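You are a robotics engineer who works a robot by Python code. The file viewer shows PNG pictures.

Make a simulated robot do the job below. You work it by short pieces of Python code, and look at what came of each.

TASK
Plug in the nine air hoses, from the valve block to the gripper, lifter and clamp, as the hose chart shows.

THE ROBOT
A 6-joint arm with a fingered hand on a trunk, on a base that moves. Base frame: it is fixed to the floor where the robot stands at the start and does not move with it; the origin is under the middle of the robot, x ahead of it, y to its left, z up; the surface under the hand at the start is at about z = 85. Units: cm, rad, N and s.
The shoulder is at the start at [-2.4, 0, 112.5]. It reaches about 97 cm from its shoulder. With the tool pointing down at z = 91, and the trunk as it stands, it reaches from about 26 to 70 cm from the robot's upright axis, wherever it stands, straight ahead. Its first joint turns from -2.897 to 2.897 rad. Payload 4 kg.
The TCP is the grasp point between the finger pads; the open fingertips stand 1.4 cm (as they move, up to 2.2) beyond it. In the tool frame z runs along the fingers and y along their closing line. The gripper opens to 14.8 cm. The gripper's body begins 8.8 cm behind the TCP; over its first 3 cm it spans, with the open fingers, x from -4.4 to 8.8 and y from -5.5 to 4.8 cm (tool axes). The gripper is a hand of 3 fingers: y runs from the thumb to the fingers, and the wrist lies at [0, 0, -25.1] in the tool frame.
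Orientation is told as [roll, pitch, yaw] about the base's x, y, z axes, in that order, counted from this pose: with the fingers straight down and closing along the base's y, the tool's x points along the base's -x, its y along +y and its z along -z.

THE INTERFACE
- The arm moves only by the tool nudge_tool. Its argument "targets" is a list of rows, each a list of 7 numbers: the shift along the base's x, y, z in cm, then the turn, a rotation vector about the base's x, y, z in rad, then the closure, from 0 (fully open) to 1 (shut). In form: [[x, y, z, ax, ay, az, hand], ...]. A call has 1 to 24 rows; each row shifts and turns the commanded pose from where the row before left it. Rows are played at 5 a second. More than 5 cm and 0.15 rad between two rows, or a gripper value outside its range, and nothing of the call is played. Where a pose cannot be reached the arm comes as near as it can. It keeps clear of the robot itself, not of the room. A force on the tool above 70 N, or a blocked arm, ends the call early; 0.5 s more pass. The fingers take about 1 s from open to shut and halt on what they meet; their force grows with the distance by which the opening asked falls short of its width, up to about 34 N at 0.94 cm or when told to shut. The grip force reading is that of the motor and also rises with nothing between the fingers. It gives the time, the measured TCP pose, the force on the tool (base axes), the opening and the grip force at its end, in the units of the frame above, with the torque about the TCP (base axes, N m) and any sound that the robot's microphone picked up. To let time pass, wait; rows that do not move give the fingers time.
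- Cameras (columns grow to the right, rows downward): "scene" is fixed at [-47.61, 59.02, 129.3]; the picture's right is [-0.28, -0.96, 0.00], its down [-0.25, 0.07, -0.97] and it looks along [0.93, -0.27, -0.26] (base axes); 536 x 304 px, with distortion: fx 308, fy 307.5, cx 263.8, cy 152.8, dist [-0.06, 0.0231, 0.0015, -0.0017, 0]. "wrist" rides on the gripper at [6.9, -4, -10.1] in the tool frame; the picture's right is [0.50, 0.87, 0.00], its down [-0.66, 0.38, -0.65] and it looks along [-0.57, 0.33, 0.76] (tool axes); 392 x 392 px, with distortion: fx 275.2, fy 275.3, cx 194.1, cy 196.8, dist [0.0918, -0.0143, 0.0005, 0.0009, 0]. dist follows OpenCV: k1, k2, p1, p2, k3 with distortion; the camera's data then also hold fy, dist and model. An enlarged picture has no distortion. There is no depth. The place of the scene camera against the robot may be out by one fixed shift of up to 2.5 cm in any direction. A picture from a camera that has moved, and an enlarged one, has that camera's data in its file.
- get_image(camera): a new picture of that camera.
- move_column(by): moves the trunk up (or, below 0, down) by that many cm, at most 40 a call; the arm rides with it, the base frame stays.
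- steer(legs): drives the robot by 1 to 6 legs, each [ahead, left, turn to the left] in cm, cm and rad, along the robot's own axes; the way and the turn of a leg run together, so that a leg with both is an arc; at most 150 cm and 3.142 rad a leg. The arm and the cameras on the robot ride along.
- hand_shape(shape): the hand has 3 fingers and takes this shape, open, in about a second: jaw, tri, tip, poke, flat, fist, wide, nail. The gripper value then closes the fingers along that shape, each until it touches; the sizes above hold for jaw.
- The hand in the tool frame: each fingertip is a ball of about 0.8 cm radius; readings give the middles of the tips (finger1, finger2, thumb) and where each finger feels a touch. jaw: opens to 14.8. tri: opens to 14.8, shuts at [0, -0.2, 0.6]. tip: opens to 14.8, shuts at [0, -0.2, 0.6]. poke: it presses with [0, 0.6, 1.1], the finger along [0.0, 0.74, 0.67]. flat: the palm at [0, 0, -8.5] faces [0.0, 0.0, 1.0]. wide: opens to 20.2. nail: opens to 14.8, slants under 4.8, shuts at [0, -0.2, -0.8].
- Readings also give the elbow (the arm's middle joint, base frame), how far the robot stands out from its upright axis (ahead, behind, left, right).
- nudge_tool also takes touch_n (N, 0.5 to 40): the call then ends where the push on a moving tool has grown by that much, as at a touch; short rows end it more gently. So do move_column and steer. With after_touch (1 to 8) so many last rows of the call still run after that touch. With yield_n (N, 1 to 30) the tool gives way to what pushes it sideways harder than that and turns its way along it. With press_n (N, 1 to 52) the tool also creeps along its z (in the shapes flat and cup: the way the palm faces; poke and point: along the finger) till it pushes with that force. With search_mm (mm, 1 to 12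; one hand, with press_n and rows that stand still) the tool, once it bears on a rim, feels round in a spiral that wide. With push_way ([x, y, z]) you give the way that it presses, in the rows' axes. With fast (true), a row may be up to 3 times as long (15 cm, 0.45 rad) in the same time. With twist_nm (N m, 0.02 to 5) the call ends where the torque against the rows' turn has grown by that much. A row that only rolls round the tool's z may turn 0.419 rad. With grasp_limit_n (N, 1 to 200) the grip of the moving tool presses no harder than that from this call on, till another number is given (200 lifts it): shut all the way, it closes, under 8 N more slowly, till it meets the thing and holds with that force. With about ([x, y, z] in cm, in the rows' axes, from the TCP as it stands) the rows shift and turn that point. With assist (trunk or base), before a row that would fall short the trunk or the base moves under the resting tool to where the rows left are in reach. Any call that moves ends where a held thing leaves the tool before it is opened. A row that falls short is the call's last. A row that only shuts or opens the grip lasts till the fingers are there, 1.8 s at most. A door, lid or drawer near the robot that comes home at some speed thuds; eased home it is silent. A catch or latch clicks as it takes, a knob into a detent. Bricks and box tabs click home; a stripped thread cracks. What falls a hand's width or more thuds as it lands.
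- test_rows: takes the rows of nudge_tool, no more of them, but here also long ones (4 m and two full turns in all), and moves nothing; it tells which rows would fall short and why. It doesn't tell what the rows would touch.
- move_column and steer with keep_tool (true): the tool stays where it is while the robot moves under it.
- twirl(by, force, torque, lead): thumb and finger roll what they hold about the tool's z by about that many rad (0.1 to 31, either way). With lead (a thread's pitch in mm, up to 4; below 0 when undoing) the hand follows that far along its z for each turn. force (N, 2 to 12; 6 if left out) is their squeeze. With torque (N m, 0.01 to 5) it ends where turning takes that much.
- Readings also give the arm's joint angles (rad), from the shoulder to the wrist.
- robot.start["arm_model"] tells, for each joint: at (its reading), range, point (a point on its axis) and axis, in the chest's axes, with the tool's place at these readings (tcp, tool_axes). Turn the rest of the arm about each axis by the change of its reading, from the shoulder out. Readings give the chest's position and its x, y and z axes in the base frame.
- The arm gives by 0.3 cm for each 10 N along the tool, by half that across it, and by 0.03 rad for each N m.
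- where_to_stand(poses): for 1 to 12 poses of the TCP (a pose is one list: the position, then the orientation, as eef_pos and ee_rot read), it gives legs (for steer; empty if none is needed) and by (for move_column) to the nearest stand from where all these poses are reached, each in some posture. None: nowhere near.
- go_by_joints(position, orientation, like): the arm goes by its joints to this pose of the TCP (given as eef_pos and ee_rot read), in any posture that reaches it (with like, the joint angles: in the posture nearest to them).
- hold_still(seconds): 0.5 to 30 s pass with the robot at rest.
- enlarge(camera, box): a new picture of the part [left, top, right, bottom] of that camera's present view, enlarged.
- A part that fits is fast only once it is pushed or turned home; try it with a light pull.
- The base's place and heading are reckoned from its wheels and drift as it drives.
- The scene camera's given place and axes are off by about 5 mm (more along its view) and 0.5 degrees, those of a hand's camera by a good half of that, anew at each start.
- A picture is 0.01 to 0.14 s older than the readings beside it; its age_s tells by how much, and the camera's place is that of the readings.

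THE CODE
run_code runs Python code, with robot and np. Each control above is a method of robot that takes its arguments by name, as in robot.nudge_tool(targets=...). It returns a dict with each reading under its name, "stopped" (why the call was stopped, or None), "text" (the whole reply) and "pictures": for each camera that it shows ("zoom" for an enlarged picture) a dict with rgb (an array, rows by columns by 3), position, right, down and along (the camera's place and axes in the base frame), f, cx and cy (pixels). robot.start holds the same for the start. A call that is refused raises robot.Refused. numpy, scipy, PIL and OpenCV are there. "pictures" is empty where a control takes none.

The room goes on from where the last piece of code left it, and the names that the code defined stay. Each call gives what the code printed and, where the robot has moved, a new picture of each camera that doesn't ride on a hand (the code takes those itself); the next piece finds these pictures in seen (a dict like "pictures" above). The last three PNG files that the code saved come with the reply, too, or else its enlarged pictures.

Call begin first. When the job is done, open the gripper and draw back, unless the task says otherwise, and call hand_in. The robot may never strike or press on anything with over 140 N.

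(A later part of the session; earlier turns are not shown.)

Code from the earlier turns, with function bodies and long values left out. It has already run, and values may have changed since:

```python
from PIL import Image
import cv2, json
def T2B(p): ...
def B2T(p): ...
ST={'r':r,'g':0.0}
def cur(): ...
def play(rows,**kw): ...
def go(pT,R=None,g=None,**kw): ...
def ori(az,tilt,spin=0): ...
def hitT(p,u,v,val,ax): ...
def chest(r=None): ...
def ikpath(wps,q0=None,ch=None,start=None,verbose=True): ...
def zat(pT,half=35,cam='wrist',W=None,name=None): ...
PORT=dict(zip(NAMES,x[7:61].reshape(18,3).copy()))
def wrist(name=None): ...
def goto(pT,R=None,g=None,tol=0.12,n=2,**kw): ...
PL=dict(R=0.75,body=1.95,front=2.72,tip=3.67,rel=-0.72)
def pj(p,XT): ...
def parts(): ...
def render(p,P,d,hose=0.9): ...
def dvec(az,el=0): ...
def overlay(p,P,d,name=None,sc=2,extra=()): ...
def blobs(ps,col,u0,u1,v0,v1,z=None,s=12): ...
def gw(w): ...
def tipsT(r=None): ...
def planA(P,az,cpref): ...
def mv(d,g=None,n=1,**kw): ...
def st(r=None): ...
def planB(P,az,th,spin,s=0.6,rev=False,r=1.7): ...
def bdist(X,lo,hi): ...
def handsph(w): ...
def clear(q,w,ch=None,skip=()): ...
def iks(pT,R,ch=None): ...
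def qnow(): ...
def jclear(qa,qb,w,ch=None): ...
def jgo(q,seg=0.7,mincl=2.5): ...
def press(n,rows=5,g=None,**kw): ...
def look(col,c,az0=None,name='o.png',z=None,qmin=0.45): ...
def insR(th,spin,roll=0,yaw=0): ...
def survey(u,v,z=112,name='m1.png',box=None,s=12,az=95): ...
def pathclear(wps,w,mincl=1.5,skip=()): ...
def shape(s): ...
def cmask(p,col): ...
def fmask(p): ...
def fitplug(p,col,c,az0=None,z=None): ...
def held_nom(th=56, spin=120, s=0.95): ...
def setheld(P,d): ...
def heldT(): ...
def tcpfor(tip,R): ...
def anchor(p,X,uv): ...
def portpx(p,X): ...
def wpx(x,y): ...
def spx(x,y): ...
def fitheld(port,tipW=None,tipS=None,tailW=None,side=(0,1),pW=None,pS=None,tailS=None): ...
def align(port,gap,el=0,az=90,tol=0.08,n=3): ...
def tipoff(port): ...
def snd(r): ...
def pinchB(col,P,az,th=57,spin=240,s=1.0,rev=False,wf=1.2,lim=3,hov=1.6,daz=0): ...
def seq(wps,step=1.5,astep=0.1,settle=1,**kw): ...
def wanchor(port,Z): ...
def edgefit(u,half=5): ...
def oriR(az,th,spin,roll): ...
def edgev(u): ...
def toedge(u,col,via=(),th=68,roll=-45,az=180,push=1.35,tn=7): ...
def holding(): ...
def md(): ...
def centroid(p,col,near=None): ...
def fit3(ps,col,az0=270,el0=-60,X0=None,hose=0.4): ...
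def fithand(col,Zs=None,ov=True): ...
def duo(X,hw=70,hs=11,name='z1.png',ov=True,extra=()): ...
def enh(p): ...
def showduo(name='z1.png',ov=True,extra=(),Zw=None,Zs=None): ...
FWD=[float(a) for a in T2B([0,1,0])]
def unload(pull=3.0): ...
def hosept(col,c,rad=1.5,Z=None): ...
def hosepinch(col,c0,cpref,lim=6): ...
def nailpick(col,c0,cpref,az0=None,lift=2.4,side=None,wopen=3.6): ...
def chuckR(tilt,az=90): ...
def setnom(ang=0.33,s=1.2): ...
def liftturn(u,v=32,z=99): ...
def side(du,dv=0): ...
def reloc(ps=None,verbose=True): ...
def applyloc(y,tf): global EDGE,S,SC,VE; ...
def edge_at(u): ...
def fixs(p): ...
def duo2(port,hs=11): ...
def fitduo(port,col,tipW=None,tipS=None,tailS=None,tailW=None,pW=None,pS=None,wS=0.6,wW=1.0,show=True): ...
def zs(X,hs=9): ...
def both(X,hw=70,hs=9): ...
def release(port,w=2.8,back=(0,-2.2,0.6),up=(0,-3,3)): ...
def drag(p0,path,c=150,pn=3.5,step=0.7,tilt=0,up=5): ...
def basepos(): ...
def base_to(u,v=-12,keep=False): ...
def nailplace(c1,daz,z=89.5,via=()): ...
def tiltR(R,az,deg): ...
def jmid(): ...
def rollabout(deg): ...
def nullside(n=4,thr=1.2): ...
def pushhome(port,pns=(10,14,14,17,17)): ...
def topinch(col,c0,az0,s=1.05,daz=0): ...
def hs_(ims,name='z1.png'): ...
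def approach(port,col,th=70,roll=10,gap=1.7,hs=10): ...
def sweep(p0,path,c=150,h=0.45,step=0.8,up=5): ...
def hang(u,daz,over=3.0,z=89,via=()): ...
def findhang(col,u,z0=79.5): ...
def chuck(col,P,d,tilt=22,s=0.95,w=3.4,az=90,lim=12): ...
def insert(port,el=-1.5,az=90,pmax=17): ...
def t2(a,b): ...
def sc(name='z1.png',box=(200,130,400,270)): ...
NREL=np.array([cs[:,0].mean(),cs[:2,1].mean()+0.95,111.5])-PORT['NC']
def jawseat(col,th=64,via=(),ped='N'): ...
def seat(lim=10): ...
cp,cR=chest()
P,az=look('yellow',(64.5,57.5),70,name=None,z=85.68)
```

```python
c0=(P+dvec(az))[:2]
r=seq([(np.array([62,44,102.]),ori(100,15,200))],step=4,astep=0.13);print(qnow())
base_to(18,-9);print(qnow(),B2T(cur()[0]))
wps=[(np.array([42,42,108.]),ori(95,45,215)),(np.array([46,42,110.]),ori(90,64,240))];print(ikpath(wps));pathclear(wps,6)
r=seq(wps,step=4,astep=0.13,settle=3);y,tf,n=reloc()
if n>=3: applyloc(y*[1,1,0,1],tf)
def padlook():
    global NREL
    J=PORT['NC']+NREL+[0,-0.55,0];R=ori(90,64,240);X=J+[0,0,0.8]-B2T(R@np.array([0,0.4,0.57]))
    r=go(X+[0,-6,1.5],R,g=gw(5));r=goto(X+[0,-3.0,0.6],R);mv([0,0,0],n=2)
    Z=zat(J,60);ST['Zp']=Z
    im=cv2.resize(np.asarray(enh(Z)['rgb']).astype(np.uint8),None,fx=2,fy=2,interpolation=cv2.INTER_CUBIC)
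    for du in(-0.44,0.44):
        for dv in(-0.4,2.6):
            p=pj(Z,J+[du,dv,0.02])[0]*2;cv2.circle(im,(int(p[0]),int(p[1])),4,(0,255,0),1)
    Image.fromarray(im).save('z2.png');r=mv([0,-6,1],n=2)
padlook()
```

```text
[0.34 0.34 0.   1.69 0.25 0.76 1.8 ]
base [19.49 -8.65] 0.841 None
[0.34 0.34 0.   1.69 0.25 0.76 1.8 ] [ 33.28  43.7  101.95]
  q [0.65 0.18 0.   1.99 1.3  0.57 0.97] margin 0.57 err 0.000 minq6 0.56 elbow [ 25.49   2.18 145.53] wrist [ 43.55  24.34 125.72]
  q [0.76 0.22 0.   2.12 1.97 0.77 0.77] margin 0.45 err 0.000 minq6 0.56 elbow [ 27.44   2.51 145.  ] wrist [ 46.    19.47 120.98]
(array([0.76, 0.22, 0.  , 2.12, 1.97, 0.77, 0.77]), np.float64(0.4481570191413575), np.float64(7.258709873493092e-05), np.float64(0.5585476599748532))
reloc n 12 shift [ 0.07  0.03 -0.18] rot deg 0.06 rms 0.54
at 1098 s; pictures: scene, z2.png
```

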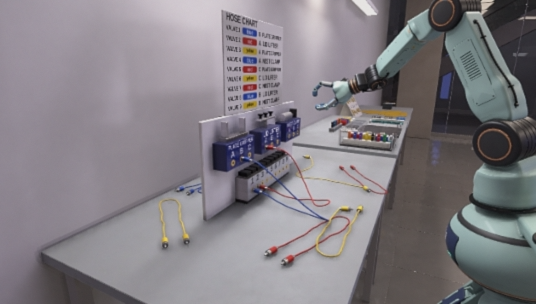

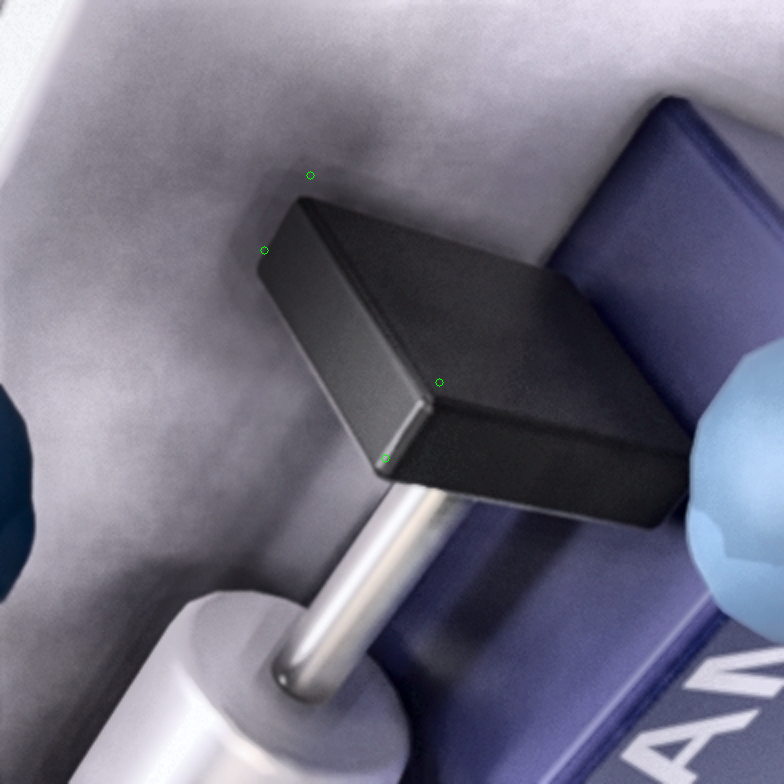

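```python
def padset(pts):
    global NREL
    cs=np.array([hitT(ST['Zp'],a/2,b/2,111.52,2) for a,b in pts]);n=np.array([cs[:,0].mean(),cs[:2,1].mean()+0.95,111.5])-PORT['NC'];print('pad shift',n-NREL);NREL=n
padset([(377,474),(433,404),(259,272),(303,197)])
def topinch(col,c0,az0,s=1.05,daz=0,pre=()):
    P=np.array([c0[0],c0[1],85.7])-dvec(az0);X,R=planB(P,az0+daz,57,240,s=s,r=1.5)
    wps=list(pre)+[(X-dvec(az0+daz)*2+[0,0,9],R),(X+[0,0,3],R)];print(ikpath(wps,verbose=False));pathclear(wps,6,mincl=0.8);shape('tri');mv([0,0,0],g=gw(4.6),n=3);seq(wps,step=4,astep=0.13)
    P,az=pinchB(col,P,az0,s=s,daz=daz);r=mv([0,0,1.0],n=2);st()
    ST['ims'].append(both(B2T(cur()[0]),hw=66,hs=7));hs_(ST['ims'])
    ft=np.array(ST['r']['fingertips'])
    if not holding() or max(ft[:2,1])>1.05: raise Exception('pinch failed')
    ST['ims']=ST['ims'][1:2]
topinch('yellow',c0,90,daz=-18,pre=[(np.array([58,46,104.]),ori(80,57,240))])
```

```text
pad shift [-0.18 -0.06  0.  ]
(array([0.68, 0.98, 0.  , 1.25, 2.08, 0.39, 0.92]), np.float64(0.7190322401633904), np.float64(3.281927653018386e-05), np.float64(0.3857469413763462))
plug yellow [63.96 56.75 85.65] az 85.8 q 0.73
STOPPED stopped in row 5: the force on the tool changed by as much as was asked; the commanded pose now lies on the row's line, as far along as the tool got
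touch z [85.87 85.88 88.76] [[2.22, 1.82, 1.0], [-2.3, 1.81, 1.09], None]
tips z [85.85 85.93 88.17] [[1.78, 1.52, 1.09], [-1.86, 1.55, 1.08], None]
T [63.73 57.95 86.81] F [-0.93 -0.63  3.76] w 1.07 ff 0.0 tips [[1.28, 0.56, 0.77], [-1.43, 0.62, 0.63], [0.02, -1.37, 0.62]] touch [[1.06, 0.87, 0.72], [-1.02, 0.88, 0.88], None] | None []
tips z [85.92 85.94 87.62] s 1.4567110145362556
T [63.96 57.84 87.51] F [ 0.    0.14 -1.2 ] w 1.21 ff 0.0 tips [[1.4, 1.01, 0.72], [-1.28, 1.1, 0.66], [0.02, -1.37, 0.62]] touch [[0.75, 1.09, 0.68], [-0.72, 1.04, 0.8], None] | None []
Traceback (most recent call last):
  File "code148", line 13, in <module>
    topinch('yellow',c0,90,daz=-18,pre=[(np.array([58,46,104.]),ori(80,57,240))])
    ~~~~~~~^^^^^^^^^^^^^^^^^^^^^^^^^^^^^^^^^^^^^^^^^^^^^^^^^^^^^^^^^^^^^^^^^^^^^^
  File "code148", line 11, in topinch
    if not holding() or max(ft[:2,1])>1.05: raise Exception('pinch failed')
                                            ^^^^^^^^^^^^^^^^^^^^^^^^^^^^^^^
Exception: pinch failed
at 1117 s; pictures: scene, z1.png
```

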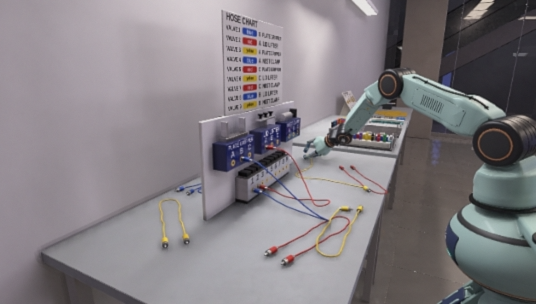

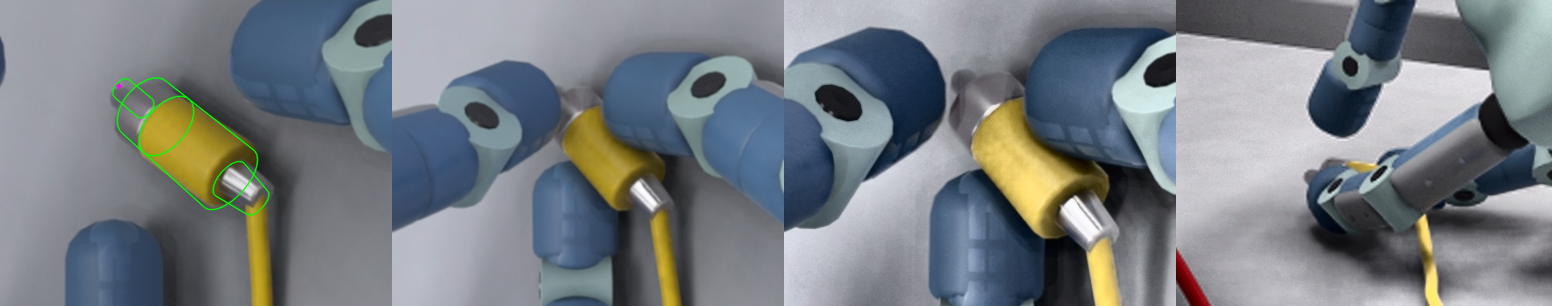

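```python
print(tipsT());ST['ims']=ST['ims'][1:2]
jawseat('yellow',via=[(np.array([60,50,104.]),ori(80,60,240)),(np.array([54,50,113.]),ori(88,63,240))])
seat()
```

```text
[[65.28 57.36 86.27]
 [62.76 58.28 86.22]
 [64.46 59.01 88.32]]
T [ 47.22  57.83 114.32] F [-0.39 -1.05  0.4 ] w 1.16 ff 0.0 tips [[1.34, 0.66, 0.56], [-1.29, 0.69, 0.57], [0.02, -1.37, 0.62]] touch [[0.71, 0.85, 0.63], [-0.89, 0.69, 0.71], None] | None []
err [0.03 0.03 0.  ]
seat mid [0.13 0.15 0.66] Fz 7.1
STOPPED stopped in row 3: the held thing left the tool; the commanded pose is now the measured one
T [ 47.12  57.23 114.22] F [-0.34  0.37  0.4 ] w 0.0 ff 0.0 tips [[1.03, 0.48, 0.65], [-1.05, 0.43, 0.64], [0.02, -0.42, 0.44]] touch None | stopped in row 3: the held thing left the tool; the commanded pose is now the measured one []
Traceback (most recent call last):
  File "code149", line 3, in <module>
    seat()
    ~~~~^^
  File "code143", line 21, in seat
    if not holding() or any(t is None for t in r['touch']): raise Exception('not seated')
                                                            ^^^^^^^^^^^^^^^^^^^^^^^^^^^^^
Exception: not seated
at 1128 s; pictures: scene, z1.png
```

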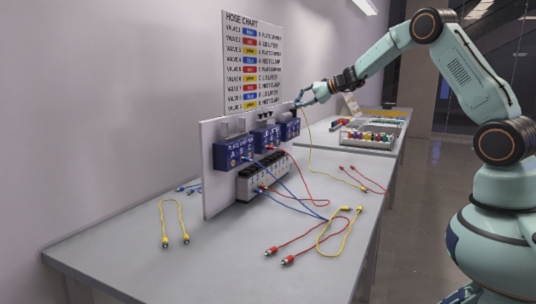

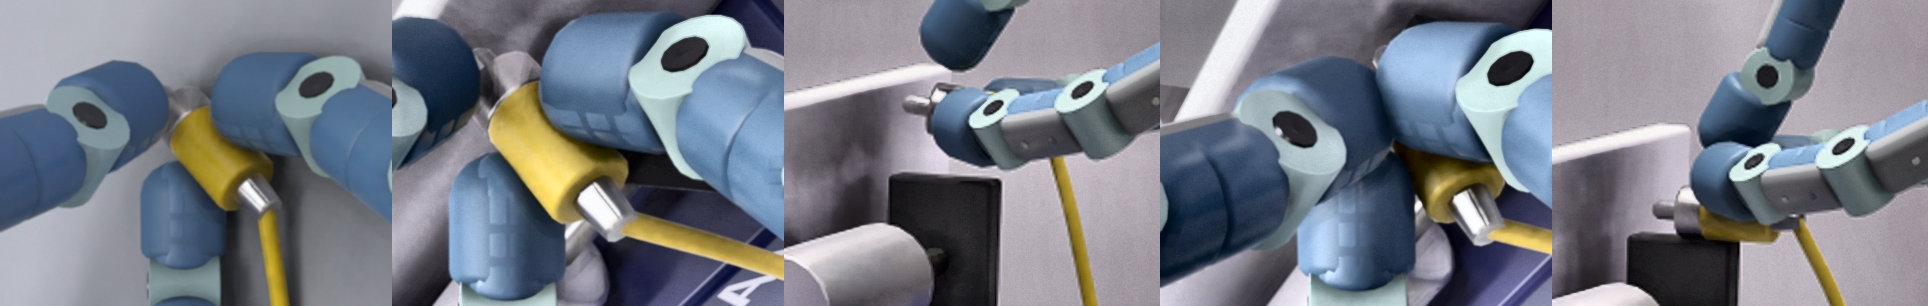

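```python
print(tipsT()-ST['J']);J=ST['J'];hs_([both(J+[0,0,0.7],hw=66,hs=8),sc(None)['rgb']],'z2.png')
```

```text
[[ 0.88 -0.46  2.  ]
 [-1.2  -0.45  2.06]
 [-0.13 -0.26  2.91]]
at 1128 s; pictures: z2.png
```

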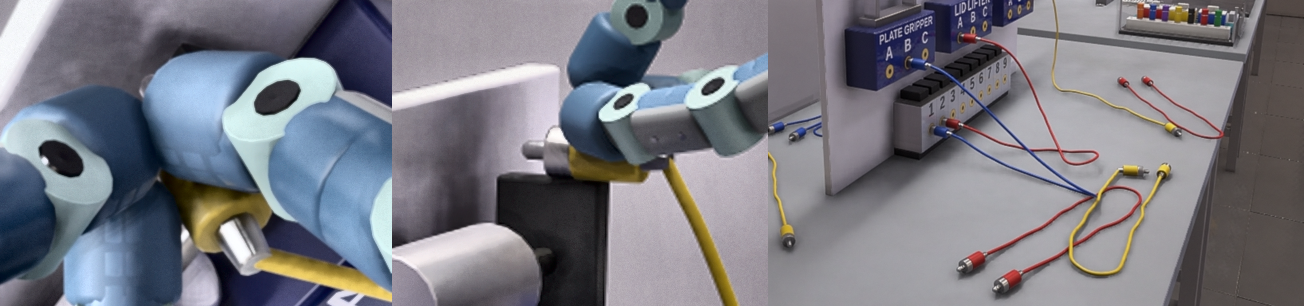

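```python
r=mv([0,0,0.15],g=gw(1.5),n=3);r=mv([0,0,0],g=gw(3.2),n=4);st();print(tipsT()-J)
ST['Zw']=zat(J+[0,0,0.7],60);ST['Zs']=zs(J+[0,0,0.7],8)
P,d,qs=fit3([ST['Zw']],'yellow',az0=90,el0=0,X0=J+[0,0,0.73]) if 0 else (None,None,None)
P,az=look('yellow',(J[0],J[1]-0.2),90,name=None,z=J[2]+0.73);print(P-J)
hs_([overlay(enh(ST['Zw']),P,dvec(az),sc=2),overlay(enh(ST['Zs']),P,dvec(az),sc=2)],'z2.png')
```

```text
T [ 47.27  57.18 114.37] F [-0.24 -0.03 -0.1 ] w 3.3 ff 0.0 tips [[2.12, 1.17, 0.55], [-2.12, 1.16, 0.63], [0.07, -2.37, 0.6]] touch None | None []
[[ 2.12 -0.89  1.57]
 [-2.12 -0.83  1.56]
 [ 0.08  0.68  4.74]]
plug yellow [ 47.15  56.54 112.23] az 95.0 q 0.76
[-0.12 -1.53  0.73]
at 1131 s; pictures: scene, z2.png
```

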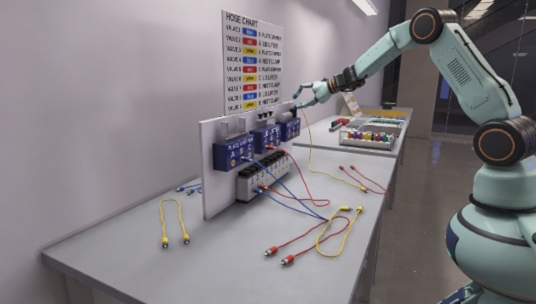

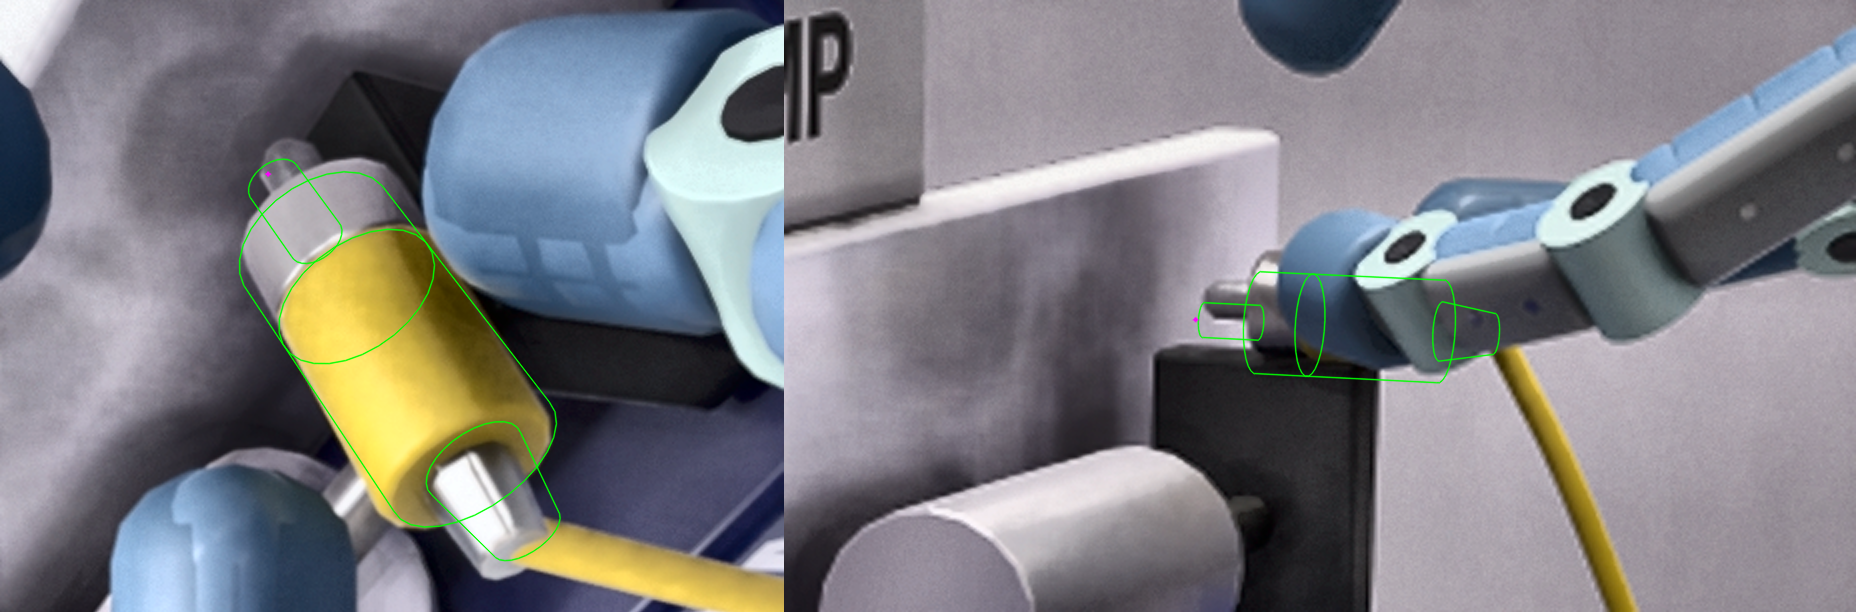

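```python
def padchuck(P,az,th=62,sG=1.15,dz=-0.08,lim=10,w=3.2):
    R=ori(az,th,240);G=P+dvec(az)*sG+[0,0,dz];X=G-0.58*B2T(R[:,2]);X0=B2T(cur()[0])
    r=go(np.array([X[0],X[1],X0[2]]),R,g=gw(w),step=0.4,astep=0.04,settle=1)
    r=go(X,R,step=0.35,touch_n=2.5)
    if not r['stopped']: r=goto(X,R,tol=0.12,n=1)
    print('at',B2T(cur()[0])-X,ST['r'].get('touch'));a=both(G,hw=66,hs=8)
    r=mv([0,0,0],g=1.0,n=7,grasp_limit_n=4);st();print(tipsT()-G)
    r=mv([0,0,0],n=3,grasp_limit_n=lim);r=mv([0,-0.3,0.6],n=3);st();hs_([a,both(G,hw=66,hs=8)])
    if not holding() or any(t is None for t in r['touch']): raise Exception('not seated')
    setnom(0.33,1.15);r=mv([0,-4.5,2],n=4)
padchuck(P,92)
```

```text
at [-0.07  0.03  0.23] None
T [ 47.06  57.23 112.68] F [0.   0.3  0.95] w 1.23 ff 2.8 tips [[1.42, 0.78, 0.49], [-1.13, 0.72, 0.64], [-0.07, -1.4, 0.61]] touch [[0.81, 0.55, 0.45], [-0.47, 0.53, 0.51], [0.0, -0.89, 0.87]] | None []
[[ 1.37 -0.35 -0.4 ]
 [-1.19 -0.27 -0.4 ]
 [-0.15  0.73  1.48]]
T [ 47.3   56.84 113.23] F [-0.52 -0.76 -0.2 ] w 1.2 ff 7.2 tips [[1.32, 0.8, 0.5], [-1.13, 0.72, 0.64], [-0.06, -1.16, 0.45]] touch [[0.79, 0.63, 0.5], [-0.49, 0.55, 0.46], [0.02, -0.58, 0.71]] | None []
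at 1140 s; pictures: scene, z1.png
```

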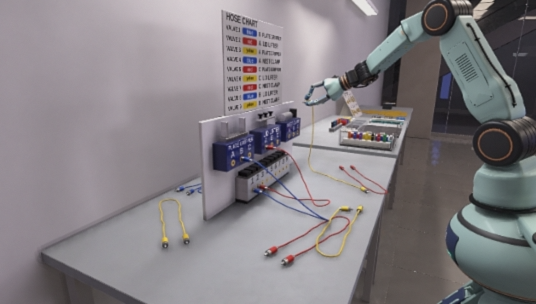

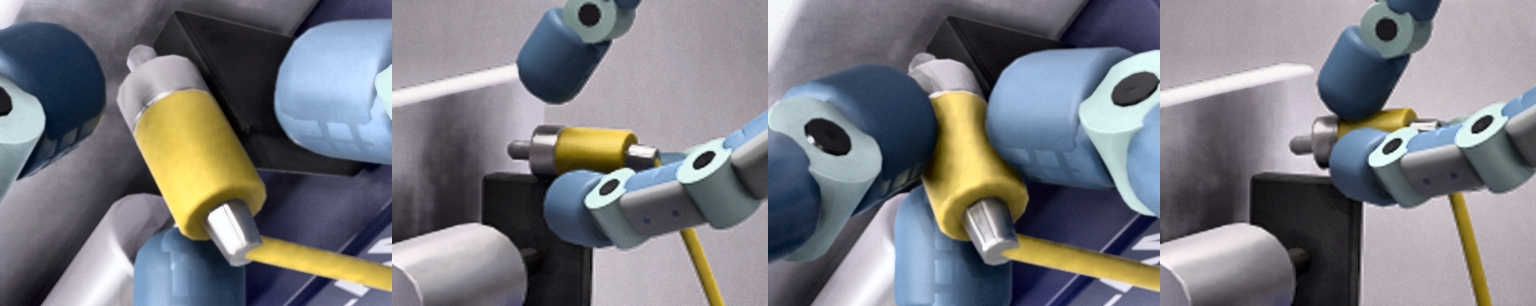

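```python
r=mv([0,0,0],n=3);st()
X=B2T(cur()[0]);ST['Zw']=zat(X,62);ST['Zs']=zs(X,8);showduo('z2.png',ov=True)
```

```text
T [ 47.18  52.27 115.17] F [-0.14  0.47 -0.19] w 1.12 ff 7.0 tips [[1.32, 0.8, 0.5], [-0.96, 0.73, 0.55], [-0.06, -1.16, 0.45]] touch [[0.87, 0.57, 0.5], [-0.46, 0.63, 0.42], [-0.05, -0.68, 0.73]] | None []
at 1141 s; pictures: scene, z2.png
```

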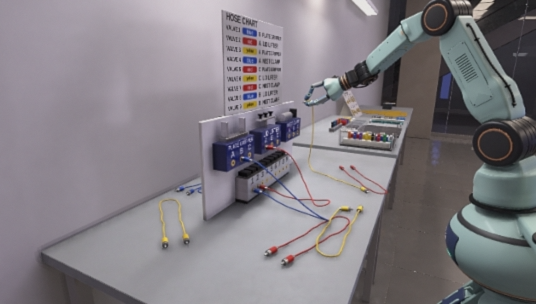

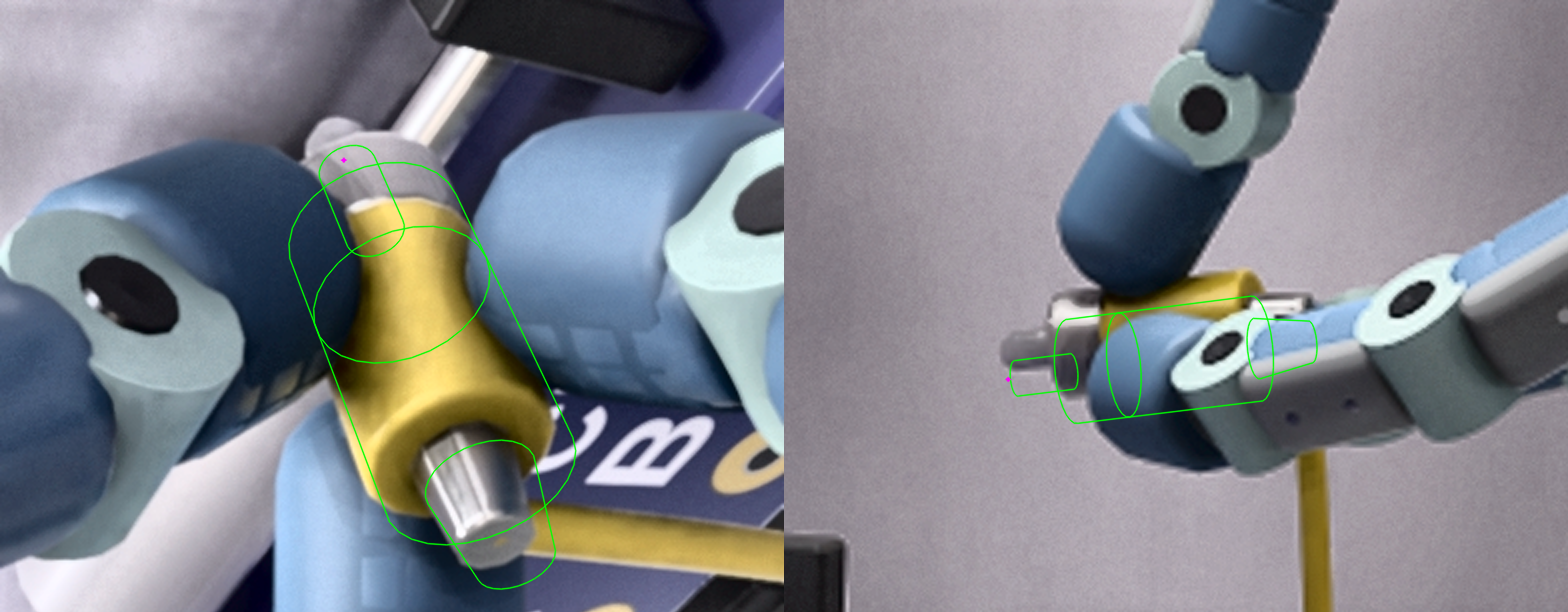

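```python
r=seq([(np.array([46,46,112.]),insR(66,240,5)),(np.array([42,44,103.]),insR(68,240,20))],step=2.5,astep=0.1);st()
base_to(1,-10);st()
r=seq([(np.array([20,45,96.]),insR(69,240,32))],step=2,astep=0.1,settle=3);st();print(qnow())
y,tf,n=reloc()
if n>=4: applyloc(y*[1,1,0,1],tf)
w=wrist('z2.png')
```

```text
T [ 41.81  43.83 103.09] F [-0.21  0.08 -0.7 ] w 1.22 ff 6.5 tips [[1.3, 0.86, 0.5], [-0.96, 0.73, 0.55], [-0.06, -1.16, 0.45]] touch [[0.81, 0.67, 0.39], [-0.47, 0.68, 0.48], [0.0, -0.62, 0.67]] | None []
base [  0.87 -10.37] 0.841 None
T [ 23.64  42.44 103.09] F [-0.95 -0.89 -0.3 ] w 1.12 ff 7.9 tips [[1.3, 0.83, 0.49], [-0.96, 0.73, 0.55], [-0.06, -1.16, 0.45]] touch [[0.99, 0.5, 0.46], [-0.49, 0.4, 0.43], [0.03, -0.7, 0.82]] | None []
T [19.8  44.88 95.89] F [ 0.26  0.31 -0.05] w 1.12 ff 7.1 tips [[1.42, 0.81, 0.5], [-0.96, 0.73, 0.55], [-0.06, -1.16, 0.45]] touch [[0.92, 0.53, 0.55], [-0.54, 0.44, 0.44], [-0.05, -0.63, 0.73]] | None []
[0.61 0.63 0.   2.1  2.26 1.13 0.88]
reloc n 4 shift [0.26 0.11 0.02] rot deg -0.01 rms 0.07
at 1148 s; pictures: scene, z2.png
```

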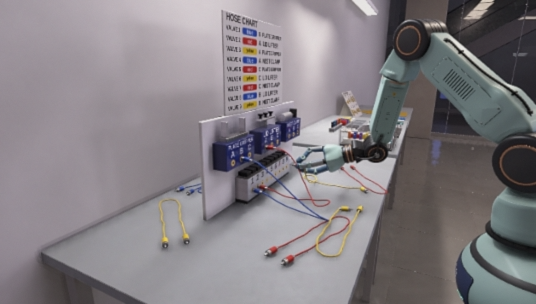

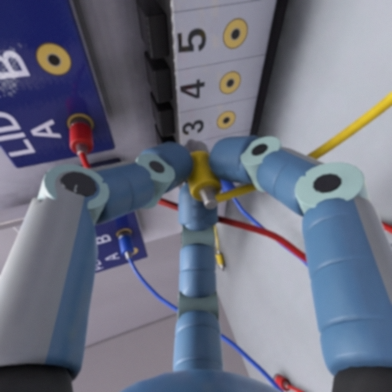

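```python
r=seq([(np.array([18.5,47.5,91.5]),insR(69,240,34))],step=1.5,astep=0.1)
approach('V3','yellow',th=69,roll=34);print(clear(qnow(),1.3,skip=('tip',)))
```

```text
(2.71, 'valve', 'tip')
T [14.27 52.04 89.53] F [0.   0.52 0.05] w 1.12 ff 6.9 tips [[1.37, 0.72, 0.47], [-0.96, 0.73, 0.55], [-0.06, -1.16, 0.45]] touch [[0.92, 0.48, 0.53], [-0.47, 0.51, 0.45], [0.01, -0.6, 0.74]] | None []
(0.62, 'table', 'pip')
at 1151 s; pictures: scene, z2.png
```

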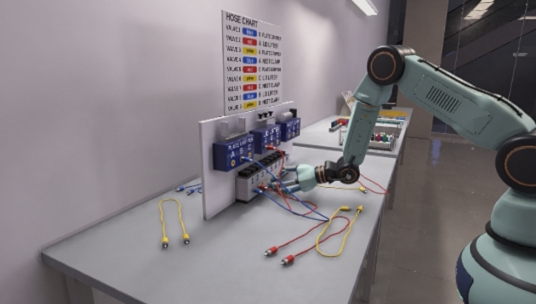

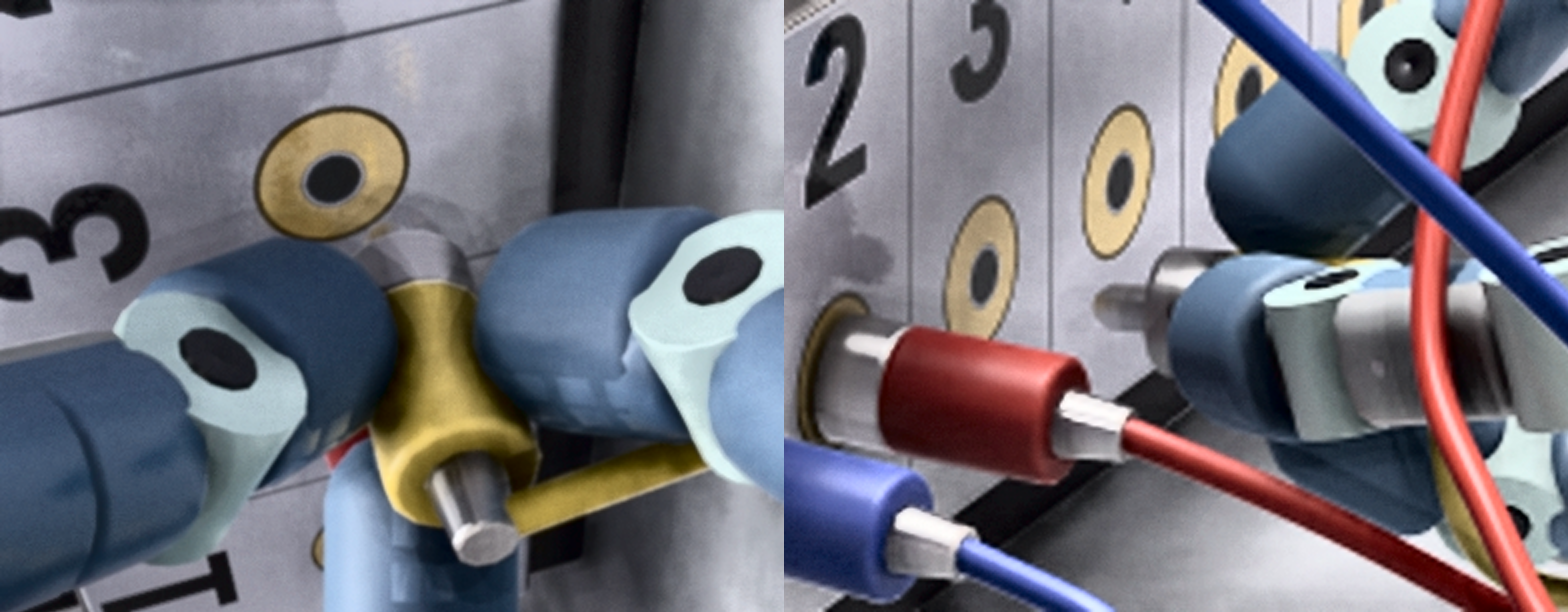

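```python
fitduo('V3','yellow',tipS=(1096,302),tailW=(484,542),tipW=(389,233),pS=(983,278),pW=(333,178),wS=0,wW=0.8)
```

```text
tip-port [ 0.31 -1.35 -0.18] az 89.4 el -4.9 res [-0.94 -0.1   0.64  1.09  0.75  0.54] offW [0.18 0.15 0.01] s [0.91 0.83 1.35] dist [1.4  1.07 1.42] tool d [ 0.06 -0.29  0.95]
at 1151 s; pictures: z2.png
```

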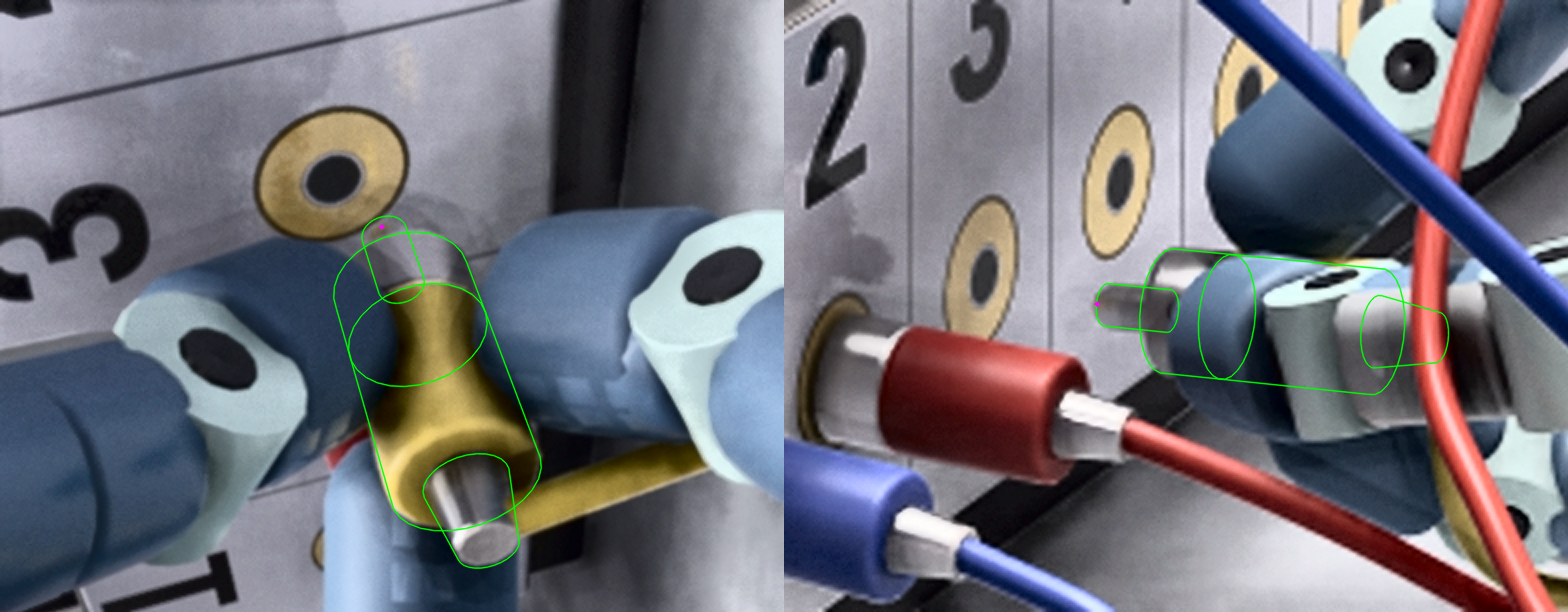

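```python
ok=insert('V3',el=-2.5);print(ok,clear(qnow(),1.3,skip=('tip',)))
if ok: release('V3',w=2.4)
```

```text
tip-port [ 0.02 -0.42  0.02] [ 0.    1.   -0.04]
contact [-0.11  0.35  0.17] F [ 0.65 -5.39  0.76] []
10 [0.11 0.5  0.1 ] F [ 0.53 -8.11  1.09] w 1.04 [] None
 null [ -0.02 -10.45  -0.34]
14 [-0.03  0.56  0.16] F [  0.29 -12.86   0.08] w 1.04 [] None
14 [-0.05  0.58  0.17] F [  0.34 -13.56   0.14] w 1.04 [] None
17 [-0.03  0.63  0.16] F [ -0.11 -16.65   0.34] w 1.05 [] None
17 [-0.03  0.74  0.26] F [ -0.05 -16.9    0.49] w 1.05 [] None
False (0.62, 'table', 'pip')
at 1167 s; pictures: scene, z1.png
```

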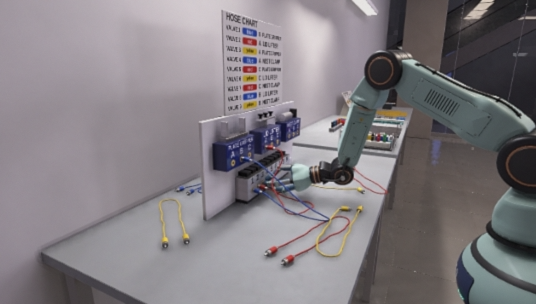

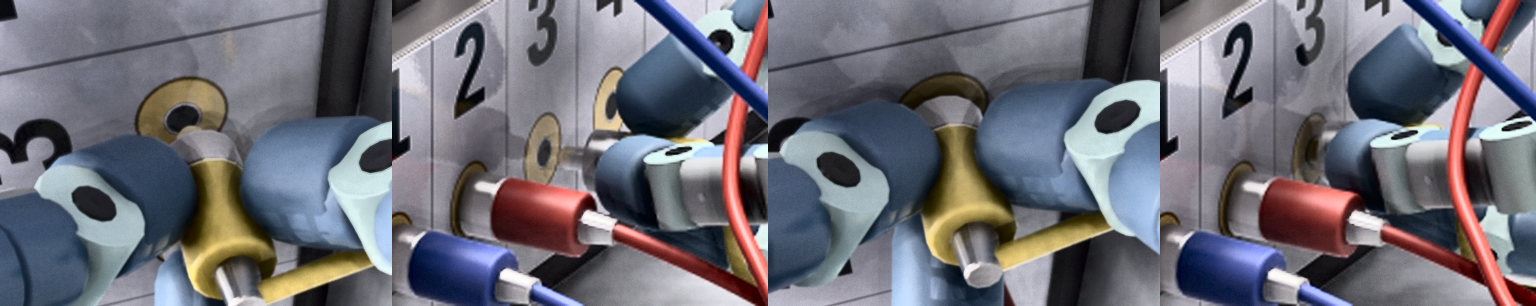

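```python
st();print(ST['r'].get('torque'))
def wiggle(port,pn=15,a=0.12,n=2):
    for k in range(n):
        ds=[(a,0),(0,0),(-a,a),(0,0),(-a,-a),(0,0),(a,-a),(0,0),(0,a),(0,0),(0,0)]
        r=play([list(T2B([x,0,z]))+[0,0,0,1.0] for x,z in ds],press_n=pn,push_way=FWD,grasp_limit_n=22)
        print('wig',tipoff(port),'F',B2T(r['mean force']),'w',r['gripper_width'],snd(r),r['stopped'])
        if any('snap' in s for s in snd(r)): return True
        if not holding(): break
    return False
ok=wiggle('V3',16,n=1);st();duo2('V3',9);showduo('z2.png',ov=False)
```

```text
T [13.95 54.11 89.85] F [ -0.05 -16.9    0.49] w 1.05 ff 22.3 tips [[1.32, 0.79, 0.43], [-0.91, 0.62, 0.62], [-0.02, -0.88, 0.48]] touch [[0.9, 0.55, 0.51], [-0.53, 0.54, 0.53], [-0.07, -0.51, 0.42]] | None []
None
wig [-0.03  0.77  0.23] F [ -0.9  -15.36   0.17] w 1.05 [] None
T [13.95 54.14 89.82] F [ -0.9  -15.36   0.17] w 1.05 ff 21.9 tips [[1.32, 0.79, 0.43], [-0.91, 0.62, 0.62], [-0.02, -0.88, 0.48]] touch [[0.9, 0.63, 0.48], [-0.4, 0.47, 0.54], [-0.04, -0.55, 0.52]] | None []
at 1169 s; pictures: scene, z2.png
```

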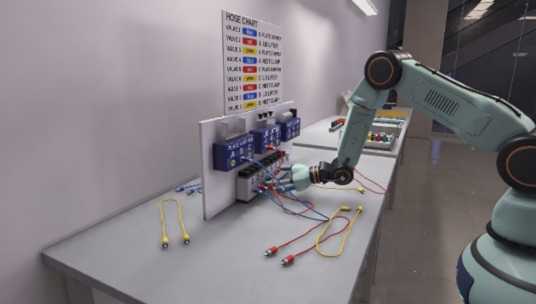

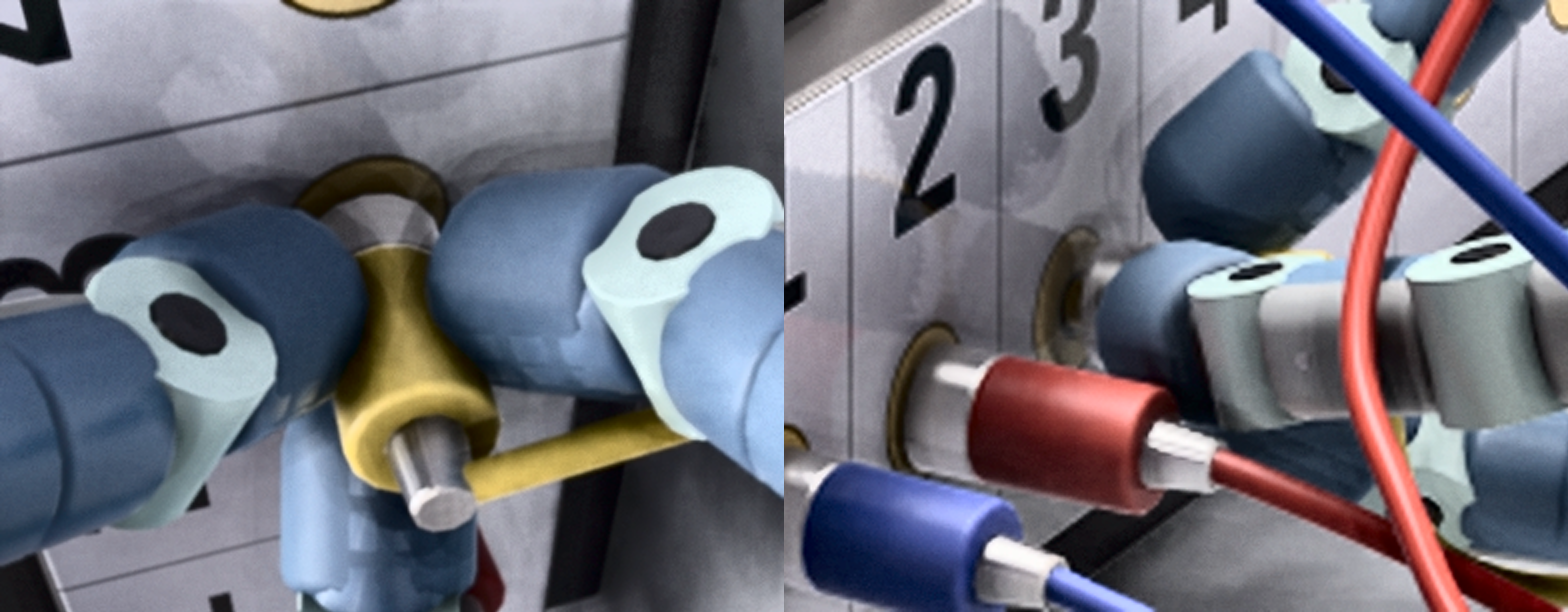

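```python
def angle_in(port,tailW,depth=0.5):
    Zw=dict(ST['Zw']);Zw['position']=Zw['position']+ST['offW'];u,v=wpx(*tailW)
    X=hitT(Zw,u,v,PORT[port][1]-(4.45-depth),1);d=PORT[port]-X;d/=np.linalg.norm(d)
    print('az %.1f el %.1f'%(np.degrees(np.arctan2(d[1],d[0])),np.degrees(np.arcsin(d[2]))),'tail off',X-PORT[port]);return Zw,d
for dp in(0.4,0.5,0.6): Zw,d=angle_in('V3',(441,508),dp)
def ideal(port,depth=0.5,name='z2.png'):
    Aw=dict(ST['Zw']);Aw['position']=Aw['position']+ST['offW'];As=dict(ST['Zs']);As['position']=As['position']+ST['offS']
    d=np.array([0,1.,0]);P=PORT[port]+d*(depth-PL['tip'])
    Image.fromarray(np.hstack([overlay(enh(Aw),P,d,sc=2)[:612],overlay(enh(As),P,d,sc=2)[:,144:928]])).save(name)
ideal('V3',0.5)
```

```text
az 99.4 el -8.6 tail off [ 0.67 -4.05  0.62]
az 97.5 el -8.4 tail off [ 0.52 -3.95  0.59]
az 95.4 el -8.1 tail off [ 0.36 -3.85  0.55]
at 1169 s; pictures: z2.png
```

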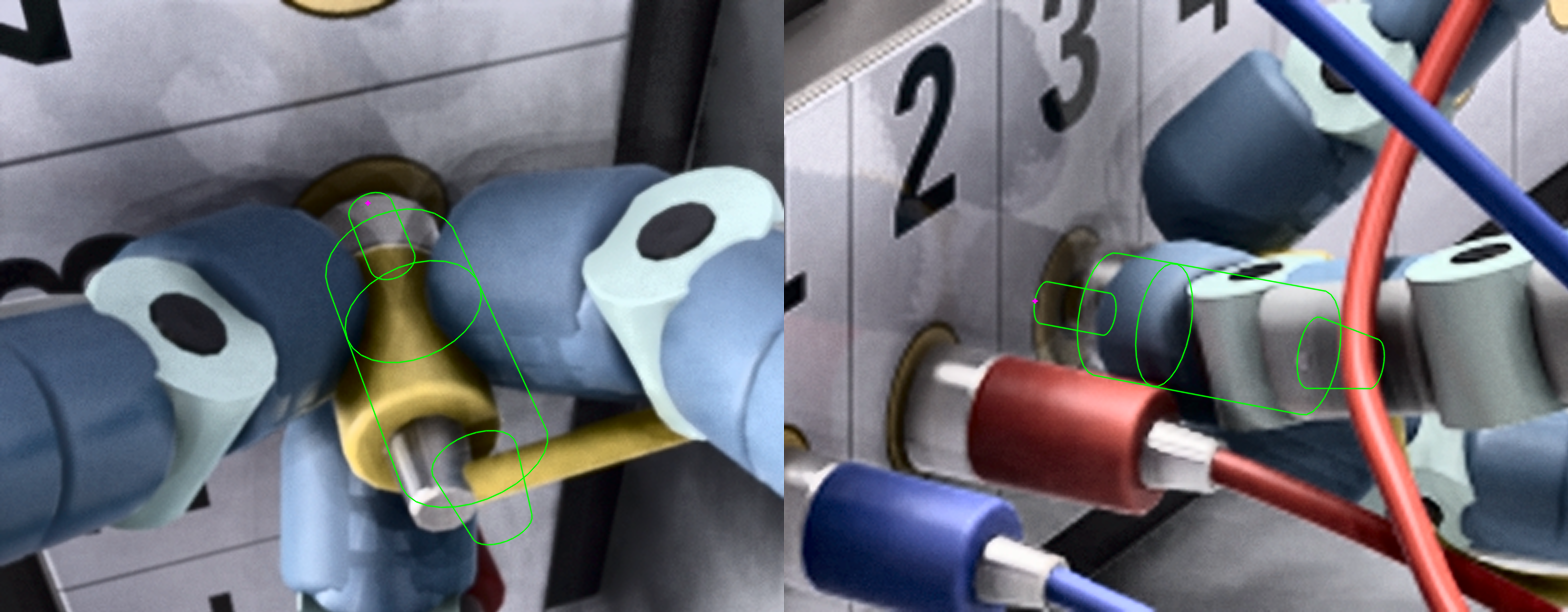

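```python
r=play([list(T2B([0,-0.22,0]))+[0,0,0,1.0]]+[[0,0,0,0,0,0,1.0]]*3,grasp_limit_n=14);st()
r=play([list(T2B([-0.07,0,-0.13]))+[0,0,0,1.0]]*2+[[0,0,0,0,0,0,1.0]]*3);st();print(tipoff('V3'),snd(r))
ok=False
for pn in (12,15):
    r=play([[0,0,0,0,0,0,1.0]]*8,press_n=pn,push_way=FWD,grasp_limit_n=20);print(pn,tipoff('V3'),B2T(r['mean force']),snd(r))
    if snd(r): ok=True;break
duo2('V3',9);ideal('V3',0.95 if ok else 0.6)
```

```text
T [13.93 54.12 89.84] F [  0.33 -11.69  -0.12] w 1.06 ff 14.4 tips [[1.32, 0.79, 0.43], [-0.91, 0.62, 0.62], [0.0, -0.99, 0.47]] touch [[0.89, 0.58, 0.52], [-0.48, 0.48, 0.55], [0.02, -0.44, 0.56]] | None []
T [13.95 54.06 89.63] F [ -0.13 -12.91   3.68] w 1.05 ff 13.6 tips [[1.32, 0.79, 0.43], [-0.91, 0.62, 0.62], [-0.02, -0.99, 0.47]] touch [[0.91, 0.45, 0.43], [-0.52, 0.49, 0.48], [-0.03, -0.53, 0.64]] | None []
[-0.04  0.69  0.06] []
12 [-0.04  0.71  0.06] [  0.36 -12.01   4.08] []
15 [-0.03  1.07  0.15] [  0.42 -11.48   3.52] ['heard: snap']
at 1175 s; pictures: scene, z2.png
```

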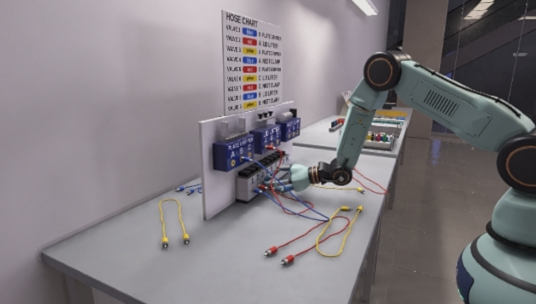

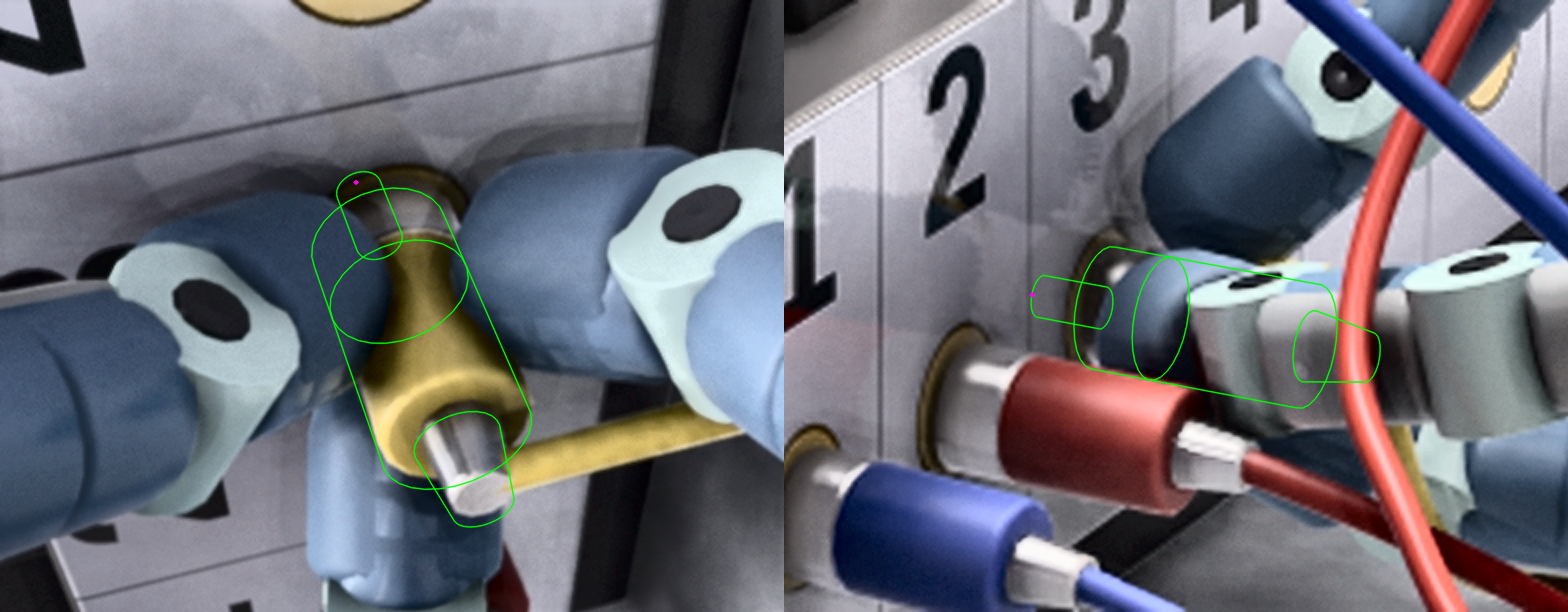

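```python
r=mv([0,0,0.15]);release('V3',w=2.4)
def insert(port,el=-1.5,az=90,pmax=17,gl=18):
    X=PORT[port]+[0,-1.3,0];r=align(port,0.45,el=el,az=az);ims=[both(X)];snap=False
    for k in range(10):
        e=tipoff(port);cor=[-e[0]*0.8,0,-e[2]*0.8] if e[1]<-0.05 else [0,0,0]
        r=play([list(T2B(np.array([0,0.22,0])+cor))+[0,0,0,ST['g']]]+[[0,0,0,0,0,0,ST['g']]]*3)
        F=B2T(r['mean force']);snap|=bool(snd(r))
        if F[1]<-4.5 or r['stopped'] or not holding(): break
    print('contact',tipoff(port),'F',F,snd(r))
    dn=B2T(cur()[1][:,1]);dn[1]=0;dn/=np.linalg.norm(dn)
    if holding():
        for pn,sh in ((10,0),(14,0.1),(15,0.12),(pmax,0.08),(pmax,0)):
            if snap: break
            if B2T(r['mean force'])@dn<-3.5: sh=0
            r=play([list(T2B(dn*sh))+[0,0,0,1.0]]+[[0,0,0,0,0,0,1.0]]*8,press_n=pn,push_way=FWD,grasp_limit_n=gl if pn>10 else 14);snap|=any('snap' in s or 'click' in s for s in snd(r))
            print(pn,tipoff(port),'F',B2T(r['mean force']),'w',r['gripper_width'],snd(r),r['stopped'])
            if not holding() or (pn==10 and tipoff(port)[1]<0.22): break
    ims.append(both(X));Image.fromarray(np.hstack(ims)).save('z1.png');return snap
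r=mv([4,-2,4],n=3,touch_n=5);r=mv([3,-2,6],n=3);st()
survey(26,33,z=114,box=(-10,62,14,60),s=15)
```

```text
pull [-0.06  3.96 -0.36] [-0.14  1.01  0.08]
T [13.9  54.12 89.69] F [ 0.74 -1.09  1.3 ] w 2.52 ff 0.0 tips [[1.85, 0.96, 0.58], [-1.82, 1.0, 0.58], [0.05, -1.98, 0.58]] touch [None, [-2.71, 2.04, 0.28], None] | None []
T [ 20.89  44.62 103.12] F [ 0.59  0.55 -1.  ] w 2.41 ff 0.1 tips [[1.74, 1.06, 0.55], [-1.82, 1.0, 0.58], [0.05, -1.98, 0.58]] touch None | None []
blue []
red [(54.61, 38.41)]
yellow [(13.77, 27.4), (31.97, 26.03), (15.49, 23.06)]
at 1193 s; pictures: scene, z2.png, m1.png
```

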